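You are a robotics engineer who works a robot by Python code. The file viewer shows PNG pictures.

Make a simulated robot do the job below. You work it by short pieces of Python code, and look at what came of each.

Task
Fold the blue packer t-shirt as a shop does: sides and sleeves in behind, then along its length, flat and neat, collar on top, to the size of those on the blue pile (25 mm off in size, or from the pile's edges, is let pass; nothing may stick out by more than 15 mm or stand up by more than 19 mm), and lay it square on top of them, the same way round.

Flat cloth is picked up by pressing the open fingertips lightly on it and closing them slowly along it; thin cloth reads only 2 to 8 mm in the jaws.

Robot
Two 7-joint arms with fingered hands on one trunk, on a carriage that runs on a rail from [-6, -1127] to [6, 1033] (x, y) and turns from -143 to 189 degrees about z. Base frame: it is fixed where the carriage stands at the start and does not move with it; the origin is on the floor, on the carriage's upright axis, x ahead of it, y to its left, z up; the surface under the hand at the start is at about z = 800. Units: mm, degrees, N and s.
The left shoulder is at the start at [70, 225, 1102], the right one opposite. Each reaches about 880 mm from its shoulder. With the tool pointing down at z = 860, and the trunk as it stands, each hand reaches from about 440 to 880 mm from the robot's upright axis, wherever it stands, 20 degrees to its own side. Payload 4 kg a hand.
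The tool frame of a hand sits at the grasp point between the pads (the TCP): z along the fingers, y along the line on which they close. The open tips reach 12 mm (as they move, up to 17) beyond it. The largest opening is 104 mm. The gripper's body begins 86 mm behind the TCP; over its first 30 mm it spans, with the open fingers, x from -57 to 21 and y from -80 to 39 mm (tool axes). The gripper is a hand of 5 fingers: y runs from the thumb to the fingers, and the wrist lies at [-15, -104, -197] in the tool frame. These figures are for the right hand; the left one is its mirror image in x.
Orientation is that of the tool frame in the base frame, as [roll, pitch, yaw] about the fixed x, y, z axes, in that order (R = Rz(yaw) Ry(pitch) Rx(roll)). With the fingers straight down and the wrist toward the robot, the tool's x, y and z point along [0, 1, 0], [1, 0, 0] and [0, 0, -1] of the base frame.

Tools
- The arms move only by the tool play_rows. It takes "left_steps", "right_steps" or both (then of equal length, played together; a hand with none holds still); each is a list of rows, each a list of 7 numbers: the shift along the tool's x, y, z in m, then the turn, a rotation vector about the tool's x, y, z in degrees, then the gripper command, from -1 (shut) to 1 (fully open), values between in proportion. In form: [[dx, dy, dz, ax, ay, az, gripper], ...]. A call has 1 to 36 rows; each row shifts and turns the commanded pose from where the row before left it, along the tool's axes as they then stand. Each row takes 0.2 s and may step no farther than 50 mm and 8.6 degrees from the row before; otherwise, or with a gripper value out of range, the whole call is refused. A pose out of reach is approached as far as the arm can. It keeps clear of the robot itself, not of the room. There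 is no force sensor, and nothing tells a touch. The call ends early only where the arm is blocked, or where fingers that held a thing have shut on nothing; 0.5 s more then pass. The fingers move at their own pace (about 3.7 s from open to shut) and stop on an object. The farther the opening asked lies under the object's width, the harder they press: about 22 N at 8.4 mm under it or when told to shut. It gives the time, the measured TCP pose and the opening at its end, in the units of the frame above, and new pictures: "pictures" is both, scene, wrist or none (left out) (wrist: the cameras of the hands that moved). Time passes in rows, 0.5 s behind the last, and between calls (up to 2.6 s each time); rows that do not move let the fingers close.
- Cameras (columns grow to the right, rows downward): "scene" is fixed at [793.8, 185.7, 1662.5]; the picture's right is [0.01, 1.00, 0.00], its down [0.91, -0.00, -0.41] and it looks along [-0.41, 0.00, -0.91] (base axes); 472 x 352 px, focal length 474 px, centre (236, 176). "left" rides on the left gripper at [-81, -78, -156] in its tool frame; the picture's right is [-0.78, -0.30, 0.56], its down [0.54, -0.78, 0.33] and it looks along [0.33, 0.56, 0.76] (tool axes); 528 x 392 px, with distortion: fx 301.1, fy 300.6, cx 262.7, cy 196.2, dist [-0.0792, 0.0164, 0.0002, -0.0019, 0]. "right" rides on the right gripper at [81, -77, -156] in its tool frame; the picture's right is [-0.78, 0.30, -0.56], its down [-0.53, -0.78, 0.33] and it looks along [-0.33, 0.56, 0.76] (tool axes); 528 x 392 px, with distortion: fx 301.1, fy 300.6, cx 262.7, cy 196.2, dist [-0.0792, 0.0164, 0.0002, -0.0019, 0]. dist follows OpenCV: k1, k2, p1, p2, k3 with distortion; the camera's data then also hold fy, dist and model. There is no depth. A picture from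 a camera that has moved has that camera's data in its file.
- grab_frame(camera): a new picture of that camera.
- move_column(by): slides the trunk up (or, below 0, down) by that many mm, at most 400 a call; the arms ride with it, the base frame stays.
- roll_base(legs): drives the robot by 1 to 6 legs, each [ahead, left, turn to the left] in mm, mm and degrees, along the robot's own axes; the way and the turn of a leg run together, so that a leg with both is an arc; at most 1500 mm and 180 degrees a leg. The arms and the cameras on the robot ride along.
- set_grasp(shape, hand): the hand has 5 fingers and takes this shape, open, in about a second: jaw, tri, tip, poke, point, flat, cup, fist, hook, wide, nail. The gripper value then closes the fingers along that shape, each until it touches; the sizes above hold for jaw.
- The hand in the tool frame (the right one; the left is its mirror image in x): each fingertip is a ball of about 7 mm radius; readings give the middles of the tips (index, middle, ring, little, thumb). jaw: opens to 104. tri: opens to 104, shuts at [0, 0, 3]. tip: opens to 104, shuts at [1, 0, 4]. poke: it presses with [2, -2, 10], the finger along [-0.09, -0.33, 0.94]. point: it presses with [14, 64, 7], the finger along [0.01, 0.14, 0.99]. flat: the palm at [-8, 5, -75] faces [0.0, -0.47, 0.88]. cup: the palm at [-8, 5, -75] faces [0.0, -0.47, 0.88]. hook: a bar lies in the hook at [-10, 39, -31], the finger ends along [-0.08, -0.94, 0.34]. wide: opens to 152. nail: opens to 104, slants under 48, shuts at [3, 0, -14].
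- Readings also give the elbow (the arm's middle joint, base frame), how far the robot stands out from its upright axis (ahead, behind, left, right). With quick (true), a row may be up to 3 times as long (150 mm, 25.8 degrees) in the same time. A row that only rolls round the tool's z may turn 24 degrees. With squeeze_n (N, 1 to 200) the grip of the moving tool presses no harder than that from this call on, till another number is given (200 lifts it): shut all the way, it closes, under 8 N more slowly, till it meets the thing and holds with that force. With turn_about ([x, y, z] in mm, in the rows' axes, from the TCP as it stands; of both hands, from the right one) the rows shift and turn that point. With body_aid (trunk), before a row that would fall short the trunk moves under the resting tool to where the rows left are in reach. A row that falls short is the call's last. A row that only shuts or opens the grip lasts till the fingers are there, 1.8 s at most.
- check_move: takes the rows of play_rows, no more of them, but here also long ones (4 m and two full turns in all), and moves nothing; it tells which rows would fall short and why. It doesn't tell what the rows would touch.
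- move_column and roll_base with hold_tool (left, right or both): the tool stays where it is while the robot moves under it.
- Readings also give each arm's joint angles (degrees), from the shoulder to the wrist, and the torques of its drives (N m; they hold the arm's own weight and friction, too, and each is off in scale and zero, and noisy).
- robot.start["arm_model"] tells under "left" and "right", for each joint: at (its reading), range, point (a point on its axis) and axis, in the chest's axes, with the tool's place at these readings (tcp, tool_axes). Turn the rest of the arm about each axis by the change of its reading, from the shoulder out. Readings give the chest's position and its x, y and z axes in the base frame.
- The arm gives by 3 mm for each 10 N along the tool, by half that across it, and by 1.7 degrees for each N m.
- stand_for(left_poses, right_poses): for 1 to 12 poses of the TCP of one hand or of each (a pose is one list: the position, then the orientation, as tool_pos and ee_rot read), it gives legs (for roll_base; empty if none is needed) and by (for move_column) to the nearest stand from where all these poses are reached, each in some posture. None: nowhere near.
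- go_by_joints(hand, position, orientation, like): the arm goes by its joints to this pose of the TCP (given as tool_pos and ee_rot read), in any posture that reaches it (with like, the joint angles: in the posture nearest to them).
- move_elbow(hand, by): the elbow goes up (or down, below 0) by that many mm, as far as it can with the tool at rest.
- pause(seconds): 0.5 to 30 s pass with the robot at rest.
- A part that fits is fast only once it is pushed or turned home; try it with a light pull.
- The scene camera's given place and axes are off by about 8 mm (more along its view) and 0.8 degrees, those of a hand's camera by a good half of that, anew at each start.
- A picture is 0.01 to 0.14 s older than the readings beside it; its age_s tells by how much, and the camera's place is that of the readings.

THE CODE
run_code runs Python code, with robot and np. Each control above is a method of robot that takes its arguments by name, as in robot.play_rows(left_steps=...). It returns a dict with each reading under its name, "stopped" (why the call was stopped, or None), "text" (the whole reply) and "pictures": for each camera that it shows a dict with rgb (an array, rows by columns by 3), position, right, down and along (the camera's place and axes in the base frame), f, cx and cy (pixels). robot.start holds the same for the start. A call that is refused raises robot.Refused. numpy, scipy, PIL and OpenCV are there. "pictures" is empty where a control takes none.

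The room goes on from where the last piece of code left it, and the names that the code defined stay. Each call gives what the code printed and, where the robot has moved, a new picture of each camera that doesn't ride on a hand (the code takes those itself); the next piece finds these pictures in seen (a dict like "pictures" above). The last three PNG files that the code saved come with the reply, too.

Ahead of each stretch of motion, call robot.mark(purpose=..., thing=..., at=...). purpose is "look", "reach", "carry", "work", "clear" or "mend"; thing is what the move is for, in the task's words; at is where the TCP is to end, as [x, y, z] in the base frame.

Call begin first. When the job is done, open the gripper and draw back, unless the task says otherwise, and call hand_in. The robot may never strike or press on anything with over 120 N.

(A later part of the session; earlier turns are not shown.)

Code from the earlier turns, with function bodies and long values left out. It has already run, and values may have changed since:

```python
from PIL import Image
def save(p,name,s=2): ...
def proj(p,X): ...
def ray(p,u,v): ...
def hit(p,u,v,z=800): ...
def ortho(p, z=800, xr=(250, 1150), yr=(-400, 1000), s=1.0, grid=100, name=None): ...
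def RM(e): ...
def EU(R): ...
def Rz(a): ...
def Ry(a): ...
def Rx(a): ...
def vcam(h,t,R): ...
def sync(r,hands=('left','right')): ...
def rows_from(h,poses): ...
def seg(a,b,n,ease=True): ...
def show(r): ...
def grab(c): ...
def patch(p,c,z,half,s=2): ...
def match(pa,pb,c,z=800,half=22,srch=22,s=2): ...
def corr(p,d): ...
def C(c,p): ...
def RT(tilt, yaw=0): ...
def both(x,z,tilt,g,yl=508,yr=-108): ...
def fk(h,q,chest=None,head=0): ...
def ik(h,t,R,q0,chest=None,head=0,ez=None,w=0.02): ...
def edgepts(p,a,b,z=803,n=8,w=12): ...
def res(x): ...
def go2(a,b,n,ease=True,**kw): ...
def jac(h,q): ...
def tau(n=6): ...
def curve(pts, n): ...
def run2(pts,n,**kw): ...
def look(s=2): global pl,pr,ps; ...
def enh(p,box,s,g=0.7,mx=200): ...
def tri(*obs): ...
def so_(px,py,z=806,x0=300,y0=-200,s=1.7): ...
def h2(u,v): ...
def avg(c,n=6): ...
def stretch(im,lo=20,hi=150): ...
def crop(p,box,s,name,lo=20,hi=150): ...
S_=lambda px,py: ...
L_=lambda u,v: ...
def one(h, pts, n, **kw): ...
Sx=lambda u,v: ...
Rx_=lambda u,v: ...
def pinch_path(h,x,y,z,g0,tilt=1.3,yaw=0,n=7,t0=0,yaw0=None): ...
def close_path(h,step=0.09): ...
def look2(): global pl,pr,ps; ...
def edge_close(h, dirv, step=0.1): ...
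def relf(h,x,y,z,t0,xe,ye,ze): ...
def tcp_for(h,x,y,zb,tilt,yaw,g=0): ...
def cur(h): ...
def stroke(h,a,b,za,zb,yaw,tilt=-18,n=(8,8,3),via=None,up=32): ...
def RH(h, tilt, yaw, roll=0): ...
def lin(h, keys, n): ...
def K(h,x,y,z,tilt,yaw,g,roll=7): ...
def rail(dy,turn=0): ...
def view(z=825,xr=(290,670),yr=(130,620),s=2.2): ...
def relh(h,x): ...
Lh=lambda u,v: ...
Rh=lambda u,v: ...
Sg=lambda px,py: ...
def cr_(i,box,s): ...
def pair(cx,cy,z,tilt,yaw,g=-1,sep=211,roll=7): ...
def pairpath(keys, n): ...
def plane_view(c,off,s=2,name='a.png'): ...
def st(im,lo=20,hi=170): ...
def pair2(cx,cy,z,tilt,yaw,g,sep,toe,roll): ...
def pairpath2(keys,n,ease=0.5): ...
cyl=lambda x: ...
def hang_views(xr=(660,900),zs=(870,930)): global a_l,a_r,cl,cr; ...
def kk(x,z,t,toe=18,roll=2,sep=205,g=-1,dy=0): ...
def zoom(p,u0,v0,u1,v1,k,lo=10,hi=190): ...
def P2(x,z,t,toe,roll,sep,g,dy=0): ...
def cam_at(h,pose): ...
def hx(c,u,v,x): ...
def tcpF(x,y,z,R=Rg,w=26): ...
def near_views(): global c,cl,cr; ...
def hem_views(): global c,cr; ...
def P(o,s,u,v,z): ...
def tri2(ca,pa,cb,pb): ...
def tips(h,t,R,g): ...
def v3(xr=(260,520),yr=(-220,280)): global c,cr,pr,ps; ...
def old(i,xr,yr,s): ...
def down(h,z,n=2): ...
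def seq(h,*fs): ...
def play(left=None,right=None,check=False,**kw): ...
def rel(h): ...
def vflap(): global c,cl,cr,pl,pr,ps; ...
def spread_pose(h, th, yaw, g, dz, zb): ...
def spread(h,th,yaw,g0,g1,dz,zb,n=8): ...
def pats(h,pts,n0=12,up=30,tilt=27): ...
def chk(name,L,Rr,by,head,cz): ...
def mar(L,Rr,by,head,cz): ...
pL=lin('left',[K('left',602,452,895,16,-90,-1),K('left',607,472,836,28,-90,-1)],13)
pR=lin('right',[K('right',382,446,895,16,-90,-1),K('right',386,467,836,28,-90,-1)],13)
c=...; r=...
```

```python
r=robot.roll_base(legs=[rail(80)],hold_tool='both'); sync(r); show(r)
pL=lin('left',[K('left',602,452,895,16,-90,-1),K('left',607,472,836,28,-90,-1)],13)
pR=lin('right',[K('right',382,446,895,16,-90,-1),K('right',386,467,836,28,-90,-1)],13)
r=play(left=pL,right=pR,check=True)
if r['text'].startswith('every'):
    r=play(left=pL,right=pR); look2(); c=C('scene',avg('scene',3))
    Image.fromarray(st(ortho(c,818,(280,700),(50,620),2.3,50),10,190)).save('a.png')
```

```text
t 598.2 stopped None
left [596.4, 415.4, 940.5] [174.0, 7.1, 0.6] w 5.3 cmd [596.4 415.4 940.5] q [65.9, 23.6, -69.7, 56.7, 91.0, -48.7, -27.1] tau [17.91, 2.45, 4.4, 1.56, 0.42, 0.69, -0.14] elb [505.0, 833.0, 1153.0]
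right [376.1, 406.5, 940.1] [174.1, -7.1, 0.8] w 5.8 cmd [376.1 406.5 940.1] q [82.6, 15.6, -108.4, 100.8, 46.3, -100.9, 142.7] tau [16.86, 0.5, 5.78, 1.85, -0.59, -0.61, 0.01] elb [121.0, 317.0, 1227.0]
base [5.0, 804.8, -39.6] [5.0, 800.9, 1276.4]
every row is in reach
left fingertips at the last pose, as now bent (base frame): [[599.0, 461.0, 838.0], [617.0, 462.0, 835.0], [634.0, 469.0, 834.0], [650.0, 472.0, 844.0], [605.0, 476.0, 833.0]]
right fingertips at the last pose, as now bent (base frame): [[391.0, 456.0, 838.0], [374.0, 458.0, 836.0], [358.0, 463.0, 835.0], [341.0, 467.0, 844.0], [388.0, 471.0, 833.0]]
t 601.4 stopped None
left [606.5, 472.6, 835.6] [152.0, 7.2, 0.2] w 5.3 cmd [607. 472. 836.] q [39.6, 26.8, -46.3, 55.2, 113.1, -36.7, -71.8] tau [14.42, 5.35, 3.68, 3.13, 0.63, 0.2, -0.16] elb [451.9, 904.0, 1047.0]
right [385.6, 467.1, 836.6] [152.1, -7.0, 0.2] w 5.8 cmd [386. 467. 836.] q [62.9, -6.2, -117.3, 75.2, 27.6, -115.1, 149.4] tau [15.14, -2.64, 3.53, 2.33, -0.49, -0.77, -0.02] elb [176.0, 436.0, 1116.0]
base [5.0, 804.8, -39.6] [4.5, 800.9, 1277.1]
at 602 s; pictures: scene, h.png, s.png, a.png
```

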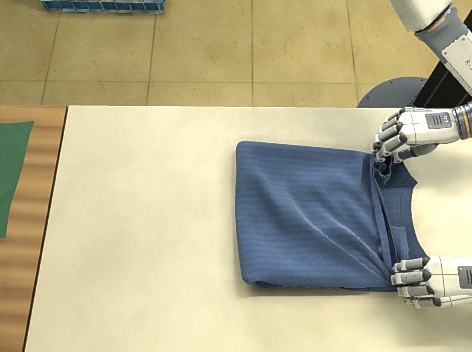

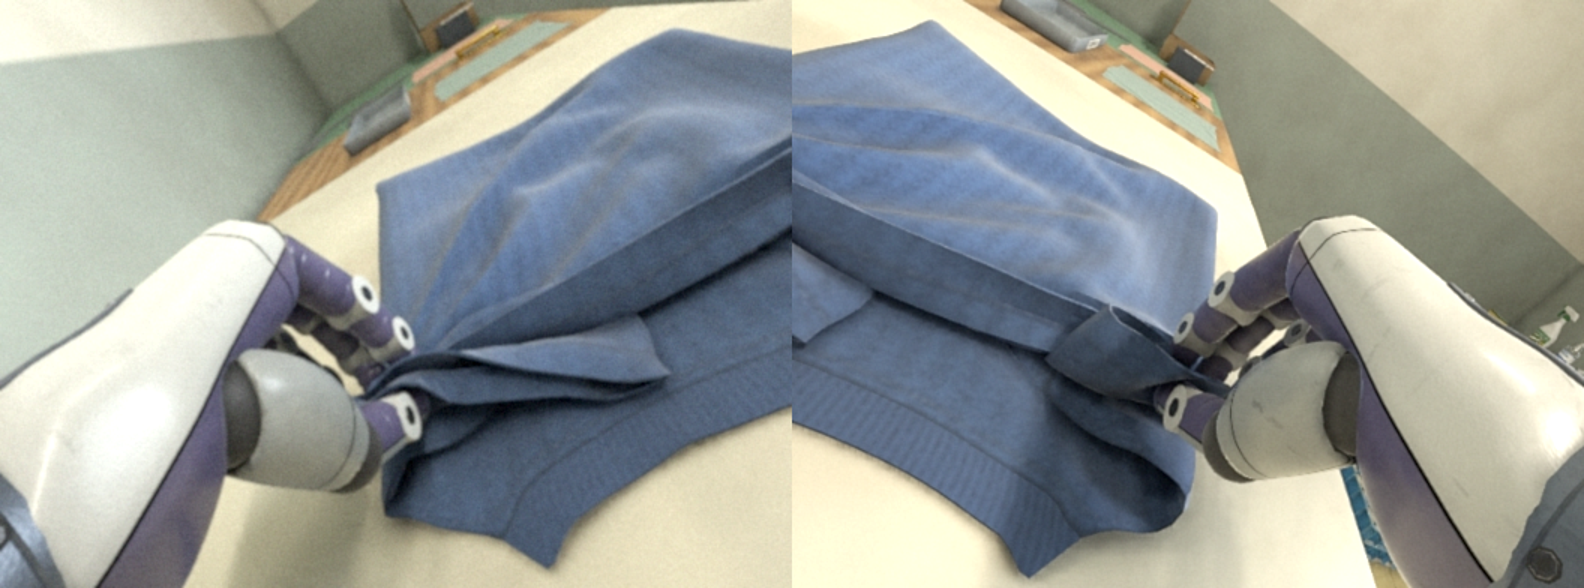

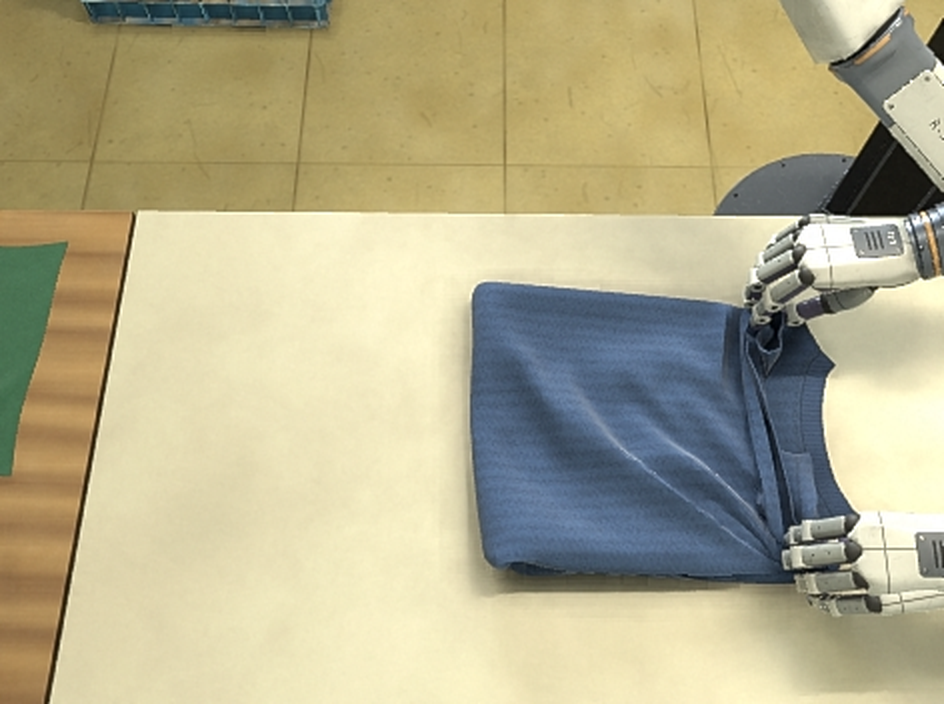

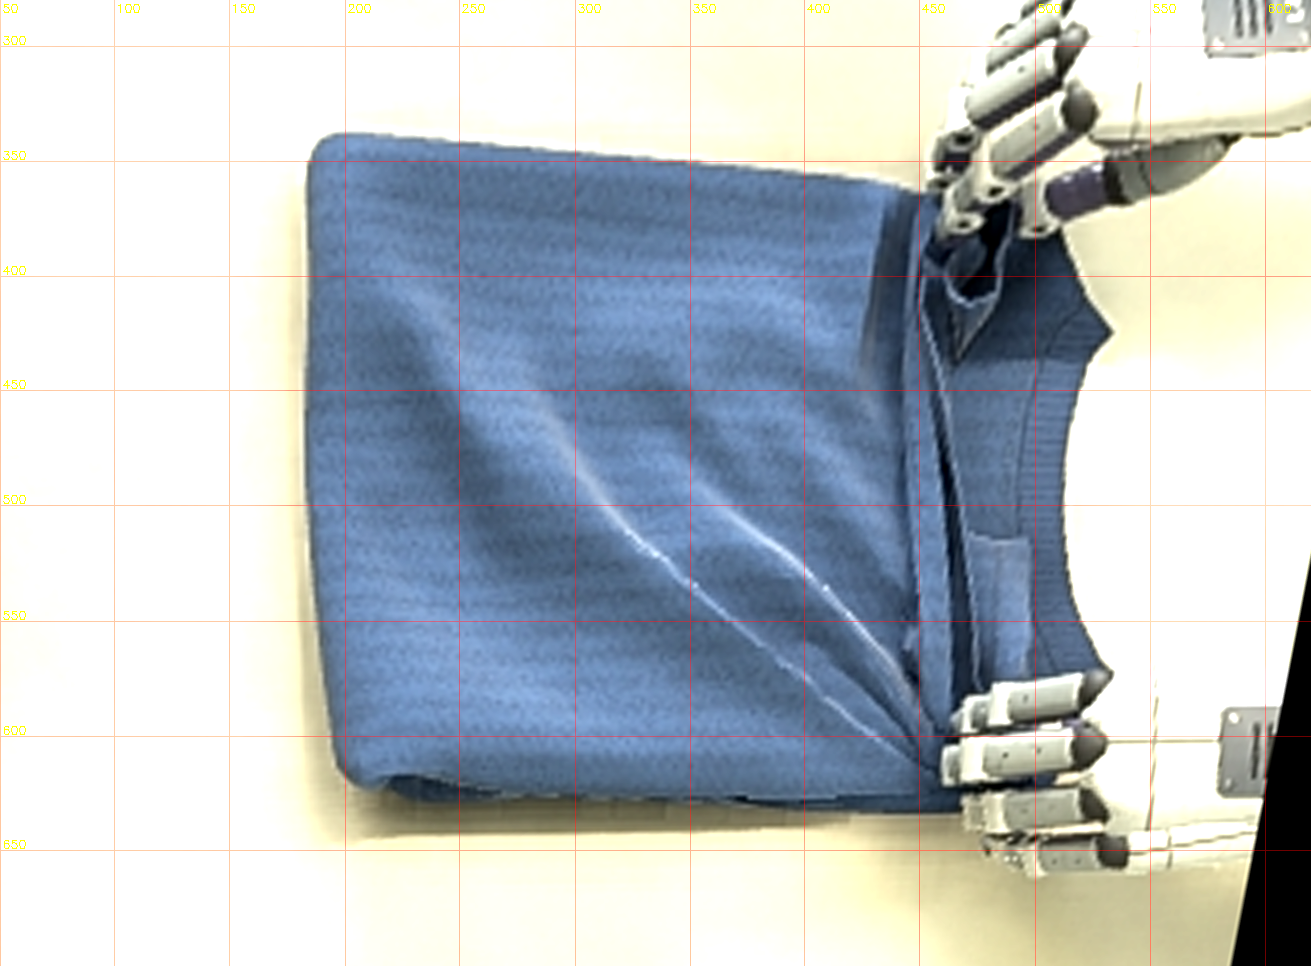

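```python
robot.mark(purpose='clear',thing='hem of the blue t-shirt',at=[607,540,880])
def relk(h,x,y,dy0):
    # thumb leaves toward +y, fingers stay put, then they wipe the edge down
    return seq(h,lambda:lin(h,[K(h,x,y+dy0,834,26,-90,-1)],2),
                 lambda:lin(h,[K(h,x,y+dy0+16,838,12,-90,-0.25)],7),
                 lambda:lin(h,[K(h,x,y+dy0+30,838,-4,-90,0),K(h,x,y+72,838,-10,-90,0)],8),
                 lambda:lin(h,[K(h,x,y+76,885,-6,-90,0.1)],5))
pL=relk('left',605,472,-6); pR=relk('right',386,467,2)
r=play(left=pL,right=pR,check=True)
if r['text'].startswith('every'):
    r=play(left=pL,right=pR); look2(); c=C('scene',avg('scene',3))
    Image.fromarray(st(ortho(c,818,(280,700),(50,620),2.3,50),10,190)).save('a.png')
```

```text
every row is in reach
left fingertips at the last pose, as now bent (base frame): [[596.0, 539.0, 881.0], [614.0, 540.0, 879.0], [632.0, 545.0, 881.0], [647.0, 541.0, 891.0], [603.0, 553.0, 885.0]]
right fingertips at the last pose, as now bent (base frame): [[392.0, 533.0, 881.0], [375.0, 534.0, 880.0], [359.0, 538.0, 881.0], [341.0, 536.0, 891.0], [388.0, 548.0, 885.0]]
t 607.5 stopped None
left [603.6, 548.5, 884.7] [-174.0, 7.0, 0.1] w 56.8 cmd [605. 548. 885.] q [61.6, 38.1, -74.0, 69.8, 89.6, -54.3, -25.8] tau [15.57, 3.83, 4.78, 1.26, 0.34, 0.62, -0.1] elb [518.0, 920.0, 1149.0]
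right [385.6, 542.6, 884.8] [-174.0, -7.1, 0.1] w 55.9 cmd [386. 543. 885.] q [61.1, 5.4, -93.1, 96.0, 36.0, -107.9, 140.7] tau [14.63, -2.65, 4.8, 3.75, -0.45, -0.4, 0.0] elb [136.0, 384.0, 1111.0]
base [5.0, 804.8, -39.6] [4.7, 801.0, 1276.6]
at 607 s; pictures: scene, h.png, s.png, a.png
```

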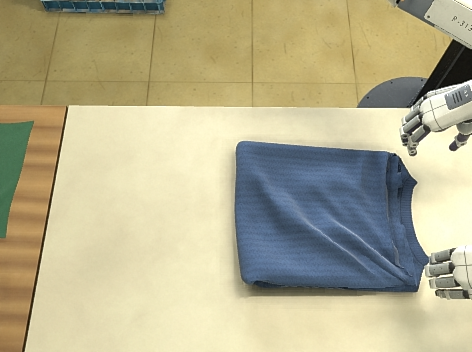

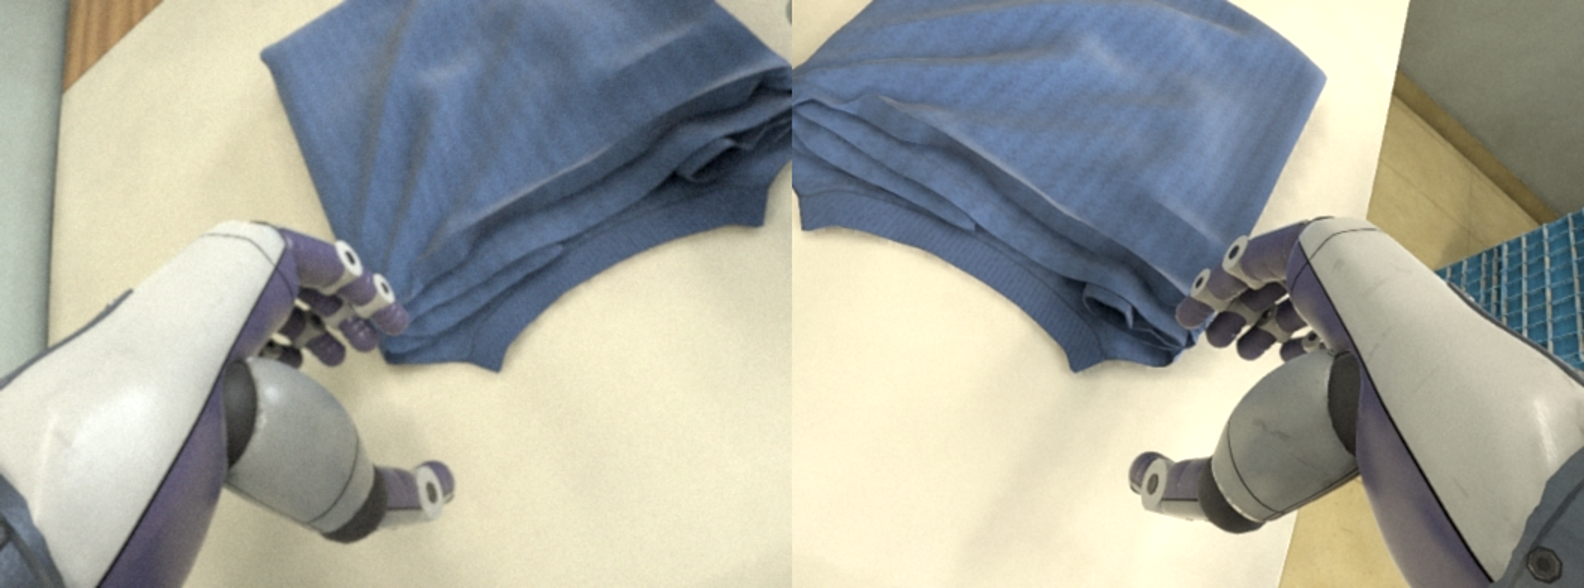

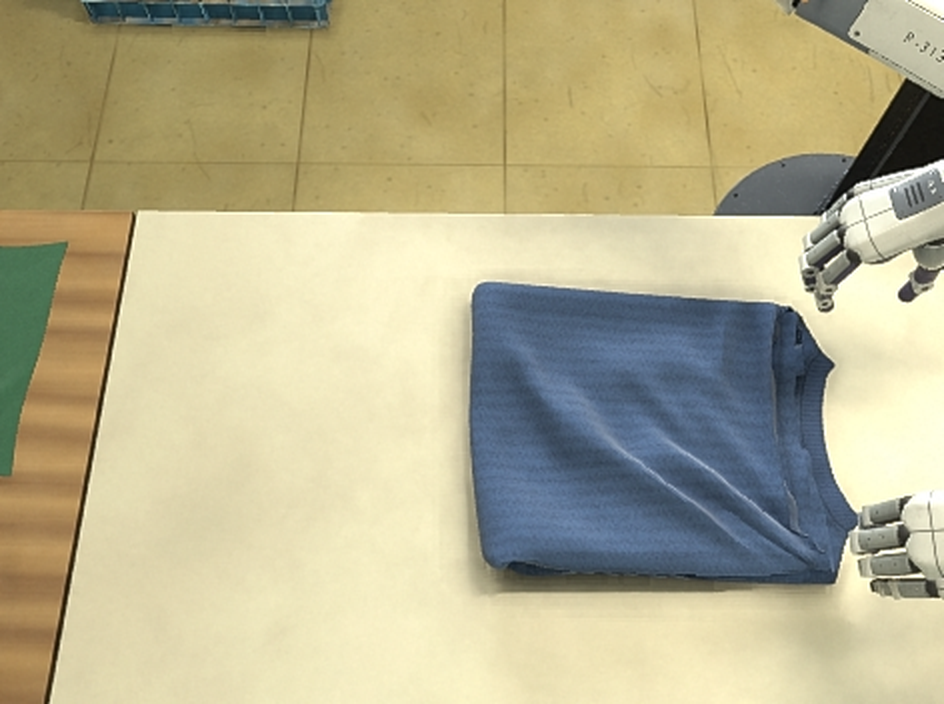

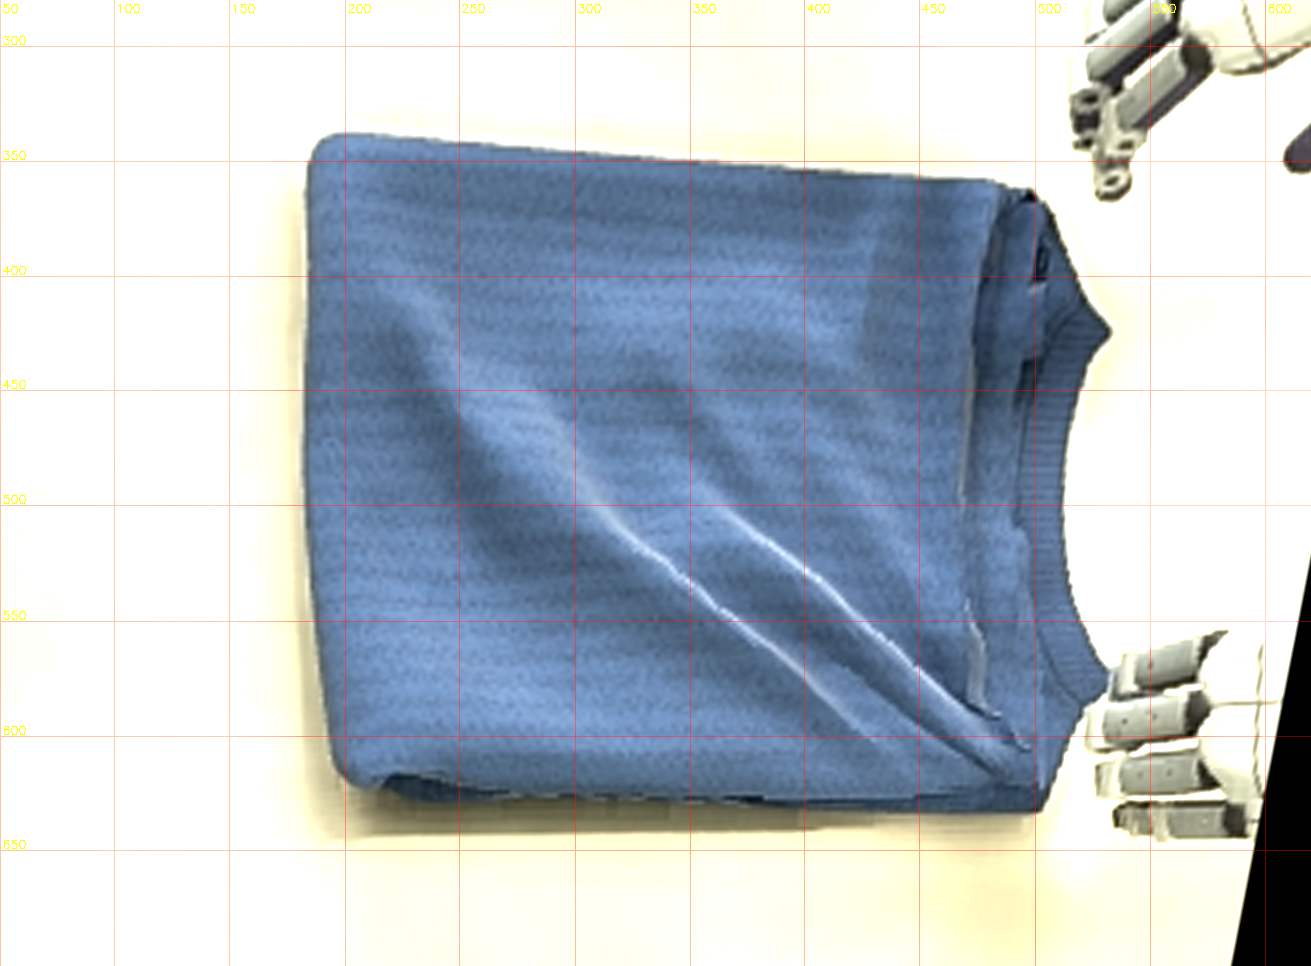

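```python
pl=avg('left',6); cl=C('left',pl); ps=avg('scene',6); c=C('scene',ps); pr=avg('right',6); cr=C('right',pr)
print(np.round(cl['position']),np.round(cr['position']))
Image.fromarray(np.hstack([st(ortho(cc,812,(330,660),(420,560),3.4,25),10,190) for cc in (cl,cr,c)])).save('a.png')
Image.fromarray(np.hstack([st(ortho(cc,830,(310,660),(130,330),2.5,25),10,190) for cc in (cl,cr,c)])).save('b.png')
```

```text
[ 542.  606. 1056.] [ 443.  602. 1058.]
at 607 s; pictures: a.png, b.png
```

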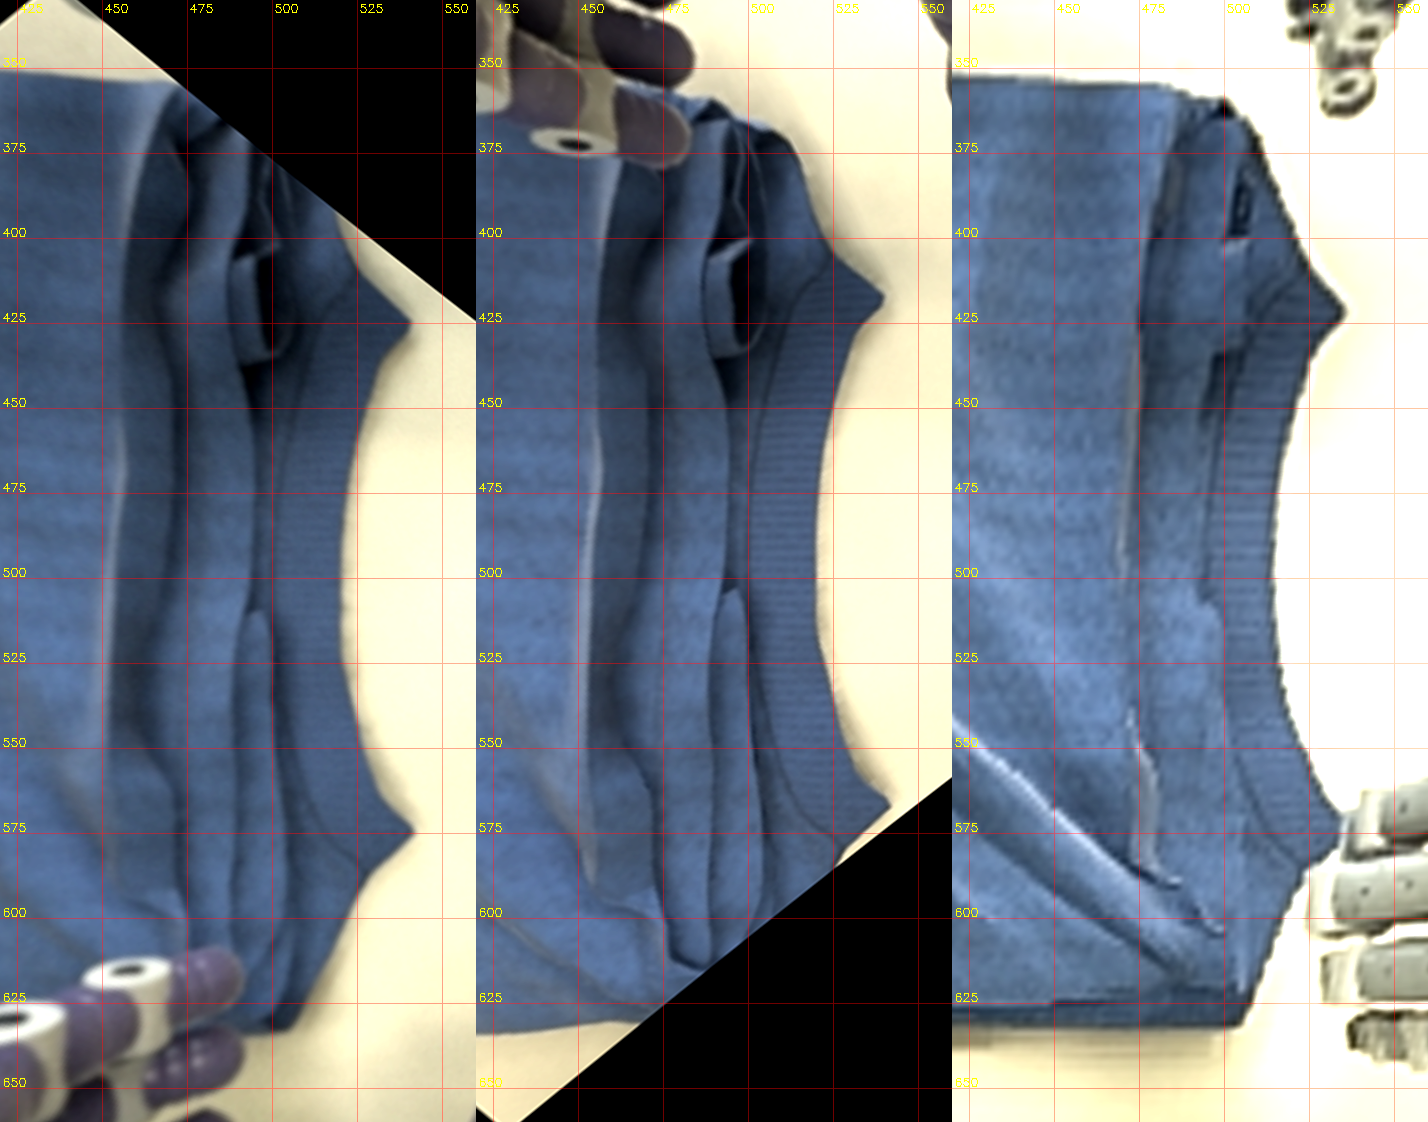

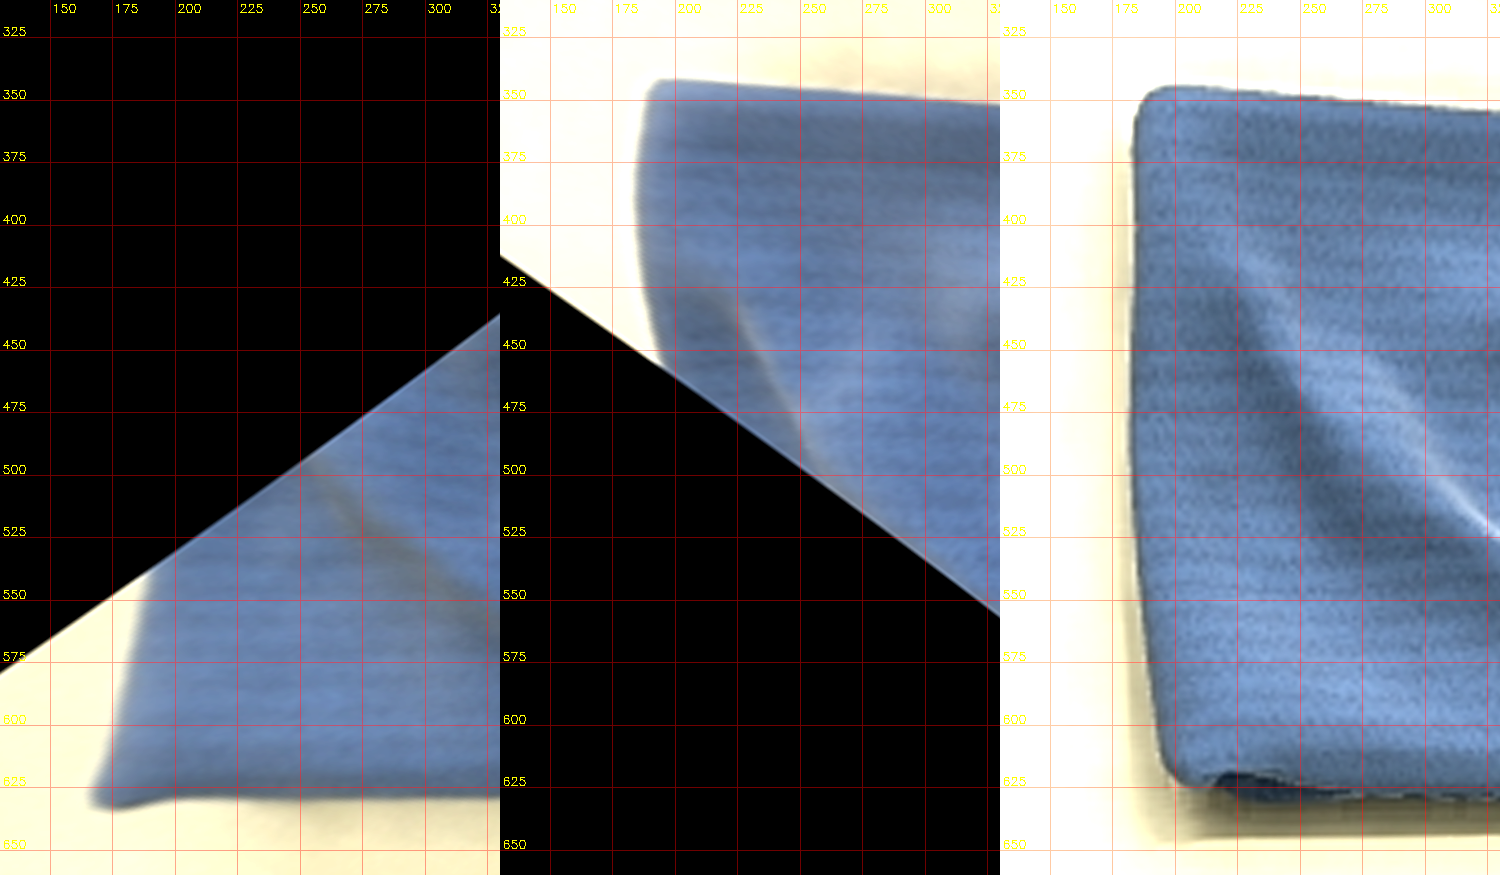

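```python
def clamp_pose(h,x,yf,zf,g,geff,dz=12.,tmax=22,yaw=-90):
    sep=15+52*(geff+1); tilt=min(tmax,np.degrees(np.arcsin(min(1,dz/sep)))); R=RH(h,tilt,yaw,7)
    t=np.array([x,yf,zf+7.])-R@np.array([0,7+26*(geff+1),4]); return (t,R,float(g))
def clamp_close(h,x,yf,zf,g0):
    gs=list(np.linspace(g0,-1,13)[1:])+[-1,-1,-1]
    return [clamp_pose(h,x,yf,zf,v,max(-0.78,gs[i-1] if i else g0)) for i,v in enumerate(gs)]
XL,XR,YF=609,384,463
robot.mark(purpose='reach',thing='open end of the folded blue t-shirt',at=[609,497,818])
aL=lin('left',[clamp_pose('left',XL,YF,848,0.05,0.05),clamp_pose('left',XL,YF,812.5,0.05,0.05)],11)
aR=lin('right',[clamp_pose('right',XR,YF,848,0.05,0.05),clamp_pose('right',XR,YF,812.5,0.05,0.05)],11)
bL=clamp_close('left',XL,YF,812.5,0.05); bR=clamp_close('right',XR,YF,812.5,0.05)
print(tips('right',*aR[-1])); print(tips('right',bR[-1][0],bR[-1][1],-0.78))
r=play(left=aL+bL,right=aR+bR,check=True)
if r['text'].startswith('every'):
    r=play(left=aL,right=aR); look2()
```

```text
[[389.9 463.1 820.7]
 [373.1 463.  818.2]
 [356.2 462.7 820.2]
 [339.4 466.  833.6]
 [385.3 531.8 809.1]]
[[389.9 463.  820.3]
 [373.1 463.  818.2]
 [356.6 463.6 820.2]
 [340.2 467.  830.7]
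 [385.1 487.9 810.7]]
every row is in reach
left fingertips at the last pose, as now bent (base frame): [[603.0, 443.0, 829.0], [620.0, 443.0, 827.0], [638.0, 443.0, 829.0], [654.0, 446.0, 839.0], [607.0, 509.0, 802.0]]
right fingertips at the last pose, as now bent (base frame): [[388.0, 442.0, 829.0], [371.0, 442.0, 827.0], [354.0, 443.0, 829.0], [338.0, 446.0, 839.0], [385.0, 509.0, 803.0]]
t 610.1 stopped None
left [607.8, 497.2, 820.2] [169.9, 7.0, 0.0] w 55.4 cmd [608.8 497.5 817.5] q [49.9, 29.7, -63.1, 55.5, 99.8, -40.4, -49.0] tau [13.82, 4.81, 2.82, 1.55, 0.24, 0.32, -0.14] elb [484.0, 895.0, 1088.0]
right [383.2, 497.1, 818.1] [170.3, -7.0, -0.1] w 55.2 cmd [384.2 497.5 817.5] q [58.7, 1.2, -105.1, 83.1, 26.4, -107.0, 144.2] tau [13.89, -3.1, 4.19, 3.32, -0.58, -0.51, -0.05] elb [144.0, 408.0, 1095.0]
base [5.0, 804.8, -39.6] [3.9, 801.4, 1276.3]
at 610 s; pictures: scene, h.png, s.png
```

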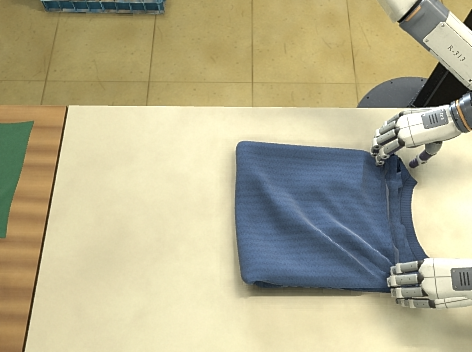

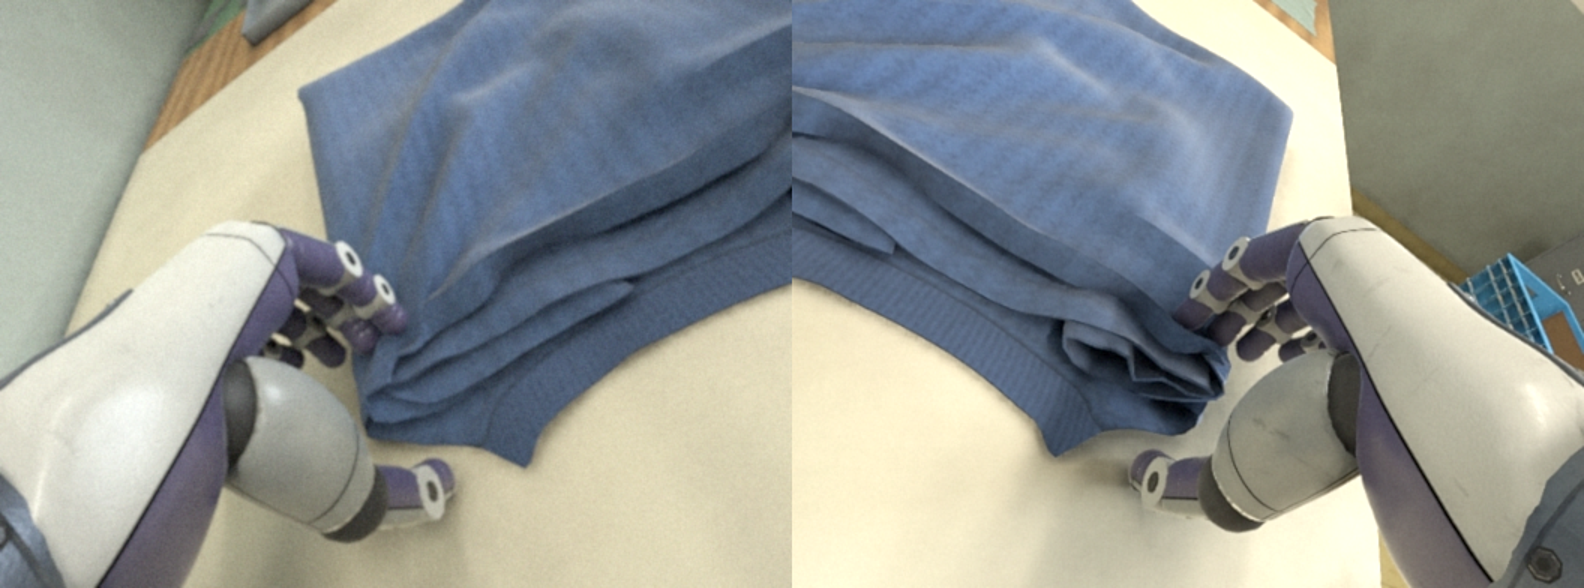

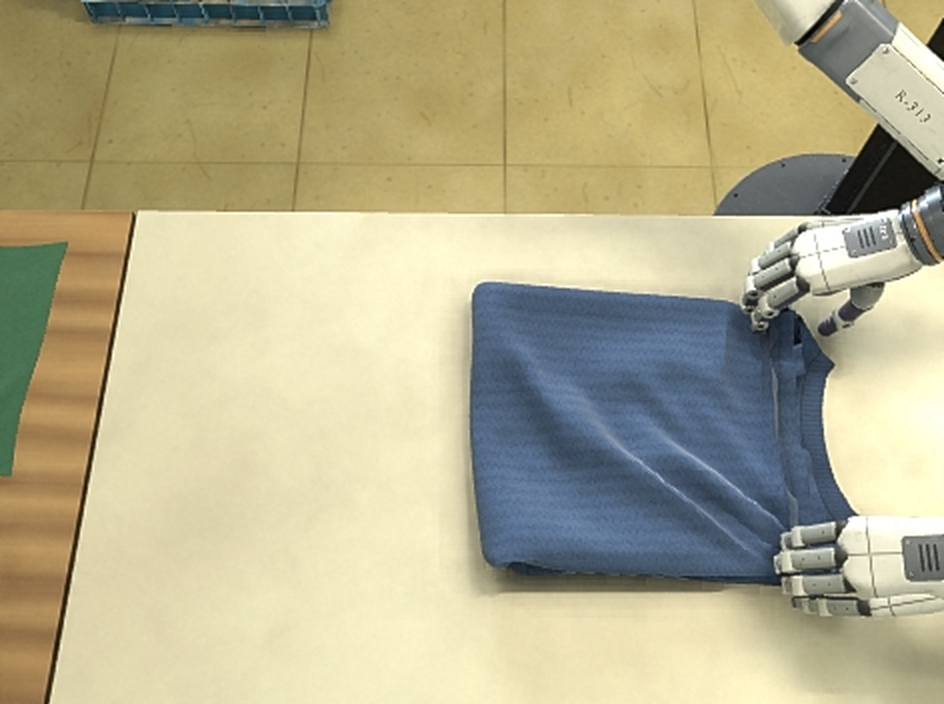

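```python
robot.mark(purpose='reach',thing='open end of the folded blue t-shirt',at=[609,477,818])
r=play(left=bL,right=bR); look2()
pl=avg('left',4); pr=avg('right',4)
Image.fromarray(np.hstack([st(pl['rgb'],10,190)[170:350,200:440],st(pr['rgb'],10,190)[170:350,90:330]])).resize((1584,594),Image.BICUBIC).save('a.png')
```

```text
t 614.0 stopped None
left [607.5, 476.8, 819.8] [157.9, 7.0, -0.1] w 11.0 cmd [608.9 476.3 818.5] q [43.1, 26.6, -51.9, 52.3, 109.8, -37.4, -66.7] tau [13.74, 4.42, 2.77, 1.92, 0.3, 0.26, -0.17] elb [461.0, 894.0, 1058.0]
right [383.4, 476.8, 819.6] [158.1, -7.1, 0.0] w 11.7 cmd [384.1 476.3 818.5] q [54.4, -1.7, -105.2, 76.6, 15.0, -114.0, 141.2] tau [13.37, -3.42, 4.18, 2.97, -0.48, -0.62, -0.04] elb [143.0, 431.0, 1075.0]
base [5.0, 804.8, -39.6] [4.1, 801.6, 1276.9]
at 614 s; pictures: scene, h.png, s.png, a.png
```

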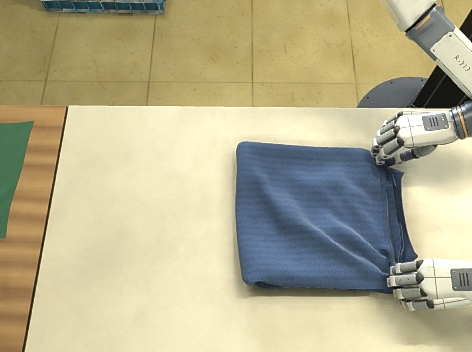

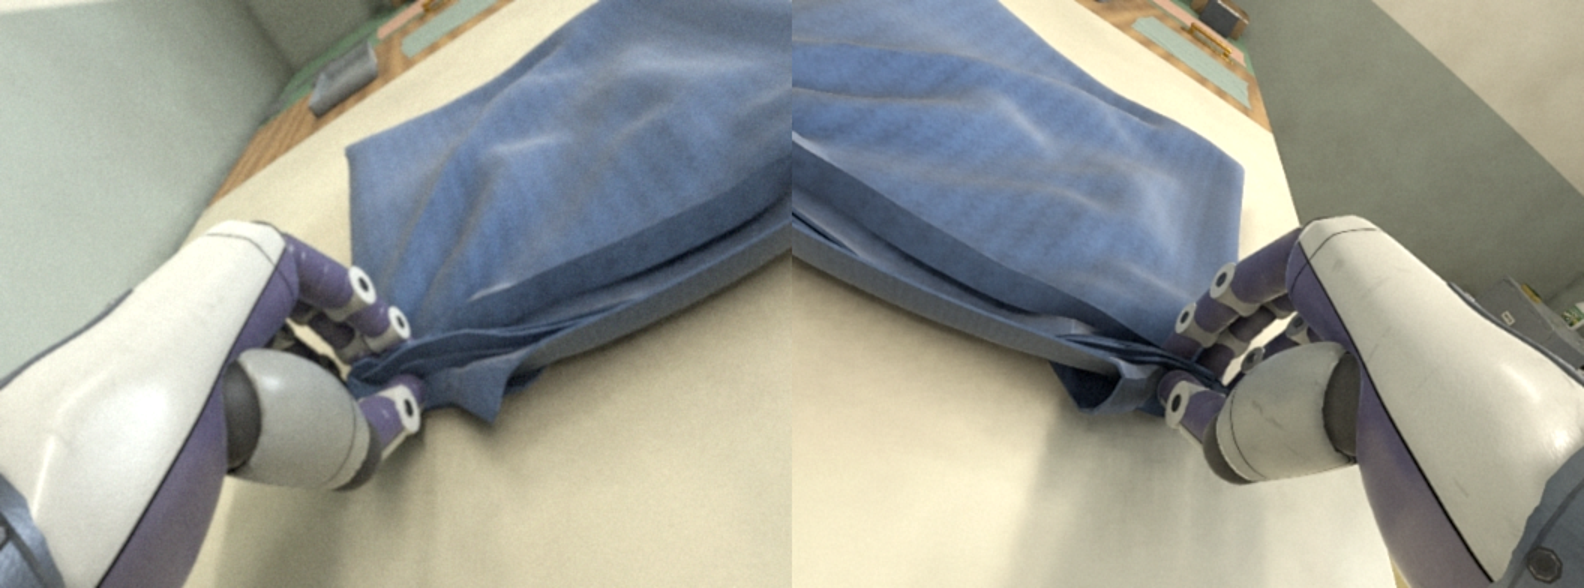

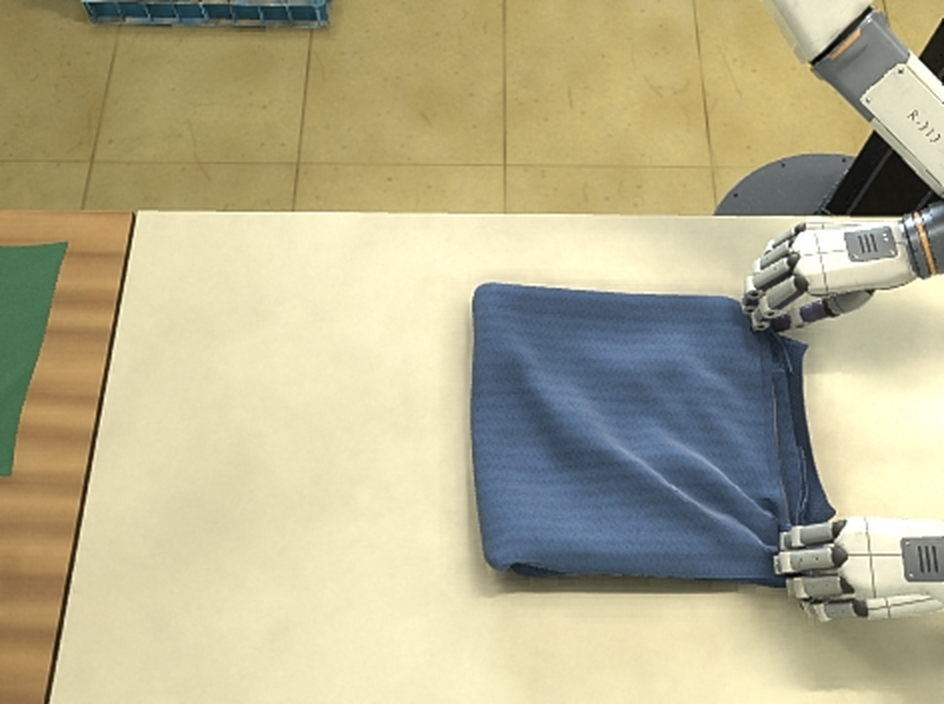

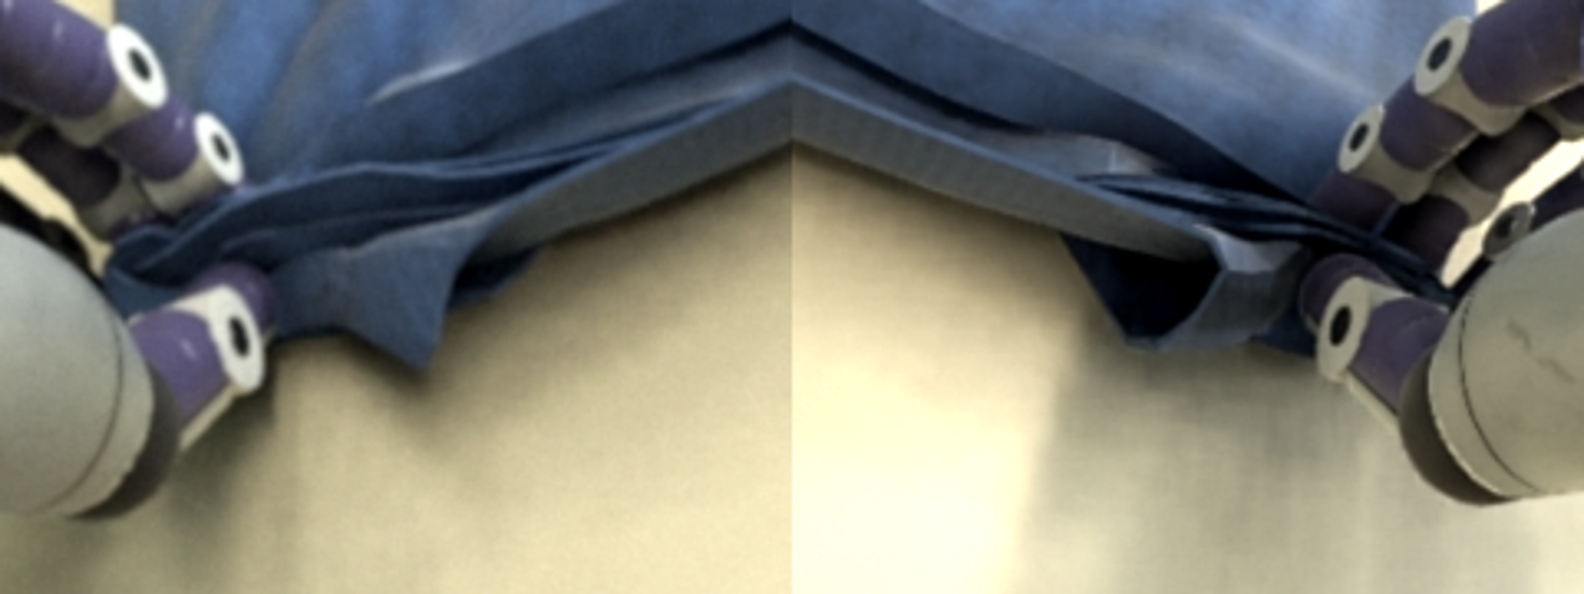

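```python
robot.mark(purpose='carry',thing='folded blue t-shirt, to the blue pile',at=[609,455,910])
pL=lin('left',[K('left',609,472,850,16,-90,-1),K('left',609,452,915,4,-90,-1)],10)
pR=lin('right',[K('right',384,472,850,16,-90,-1),K('right',384,452,915,4,-90,-1)],10)
r=play(left=pL,right=pR,check=True)
if r['text'].startswith('every'):
    r=play(left=pL,right=pR); look2()
```

```text
every row is in reach
left fingertips at the last pose, as now bent (base frame): [[601.0, 437.0, 913.0], [619.0, 438.0, 912.0], [636.0, 443.0, 912.0], [652.0, 442.0, 923.0], [605.0, 454.0, 916.0]]
right fingertips at the last pose, as now bent (base frame): [[390.0, 438.0, 913.0], [373.0, 437.0, 911.0], [357.0, 442.0, 912.0], [339.0, 442.0, 923.0], [385.0, 455.0, 916.0]]
t 616.8 stopped None
left [608.6, 452.6, 914.8] [176.1, 7.0, 0.1] w 9.4 cmd [609. 452. 915.] q [63.7, 27.3, -70.2, 57.9, 92.8, -49.2, -30.8] tau [17.5, 2.13, 4.56, 1.31, 0.48, 0.6, -0.19] elb [508.0, 856.0, 1145.0]
right [383.4, 452.0, 915.1] [175.9, -7.1, 0.0] w 10.8 cmd [384. 452. 915.] q [62.2, 12.2, -89.5, 97.6, 27.8, -112.7, 132.0] tau [16.02, -1.43, 5.17, 3.39, -0.62, -0.6, 0.0] elb [111.0, 353.0, 1120.0]
base [5.0, 804.8, -39.6] [4.9, 801.0, 1276.8]
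at 617 s; pictures: scene, h.png, s.png
```

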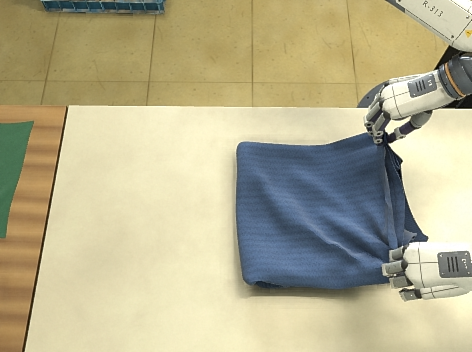

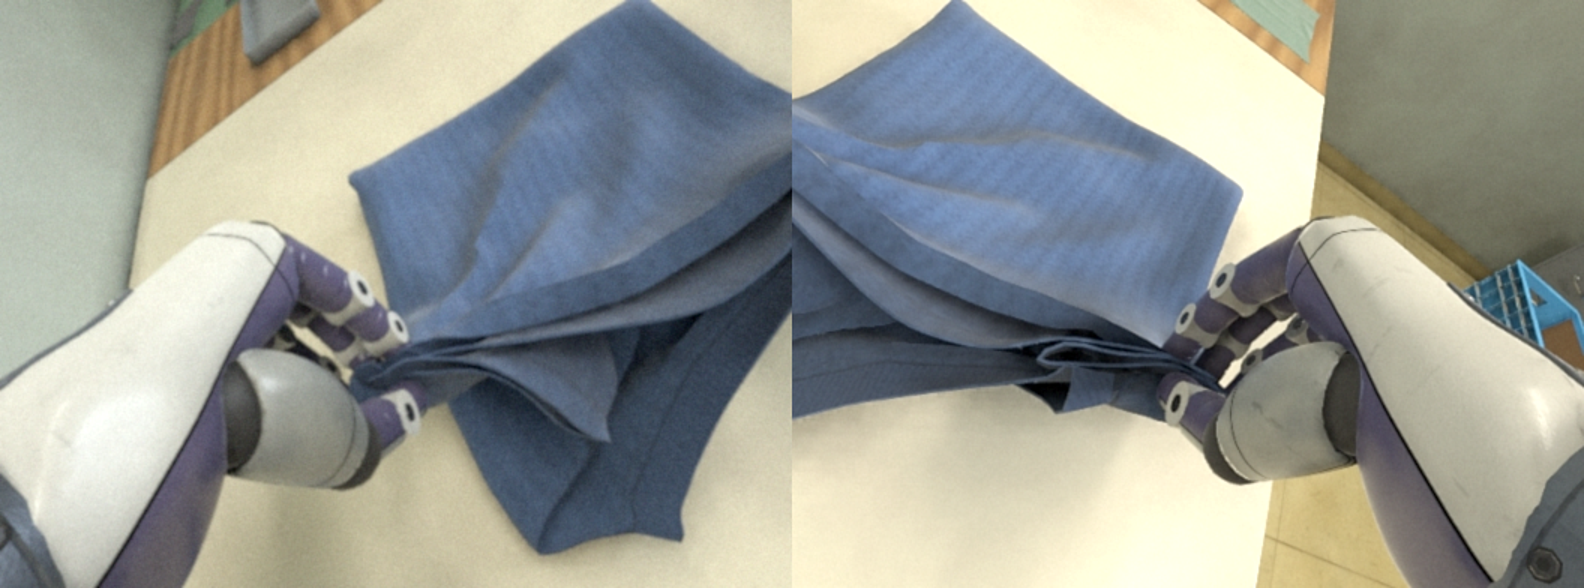

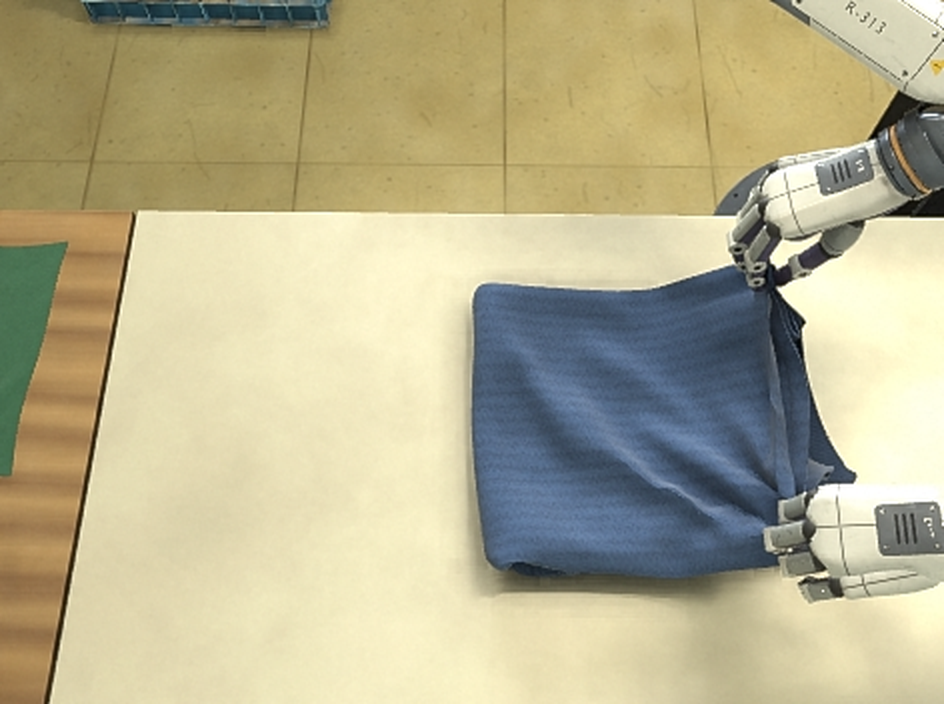

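```python
pl=avg('left',6); cl=C('left',pl); ps=avg('scene',6); c=C('scene',ps); pr=avg('right',6); cr=C('right',pr)
print(np.round(cl['position']),np.round(cr['position']))
Image.fromarray(np.hstack([st(ortho(cc,805,(330,660),(420,580),3.0,25),10,200) for cc in (cl,cr,c)])).save('a.png')
Image.fromarray(st(pl['rgb'],10,200)[150:392,220:528]).resize((1386,1089),Image.BICUBIC).save('b.png')
print('tip',tri((cl,682/1.5-0.2,540/1.5-0.2),(c,856/2-0.25,478/2-0.25)))
```

```text
[ 546.  537. 1074.] [ 443.  539. 1076.]
tip (array([539.2, 534.1, 823.6]), np.float64(0.1))
at 617 s; pictures: a.png, b.png
```

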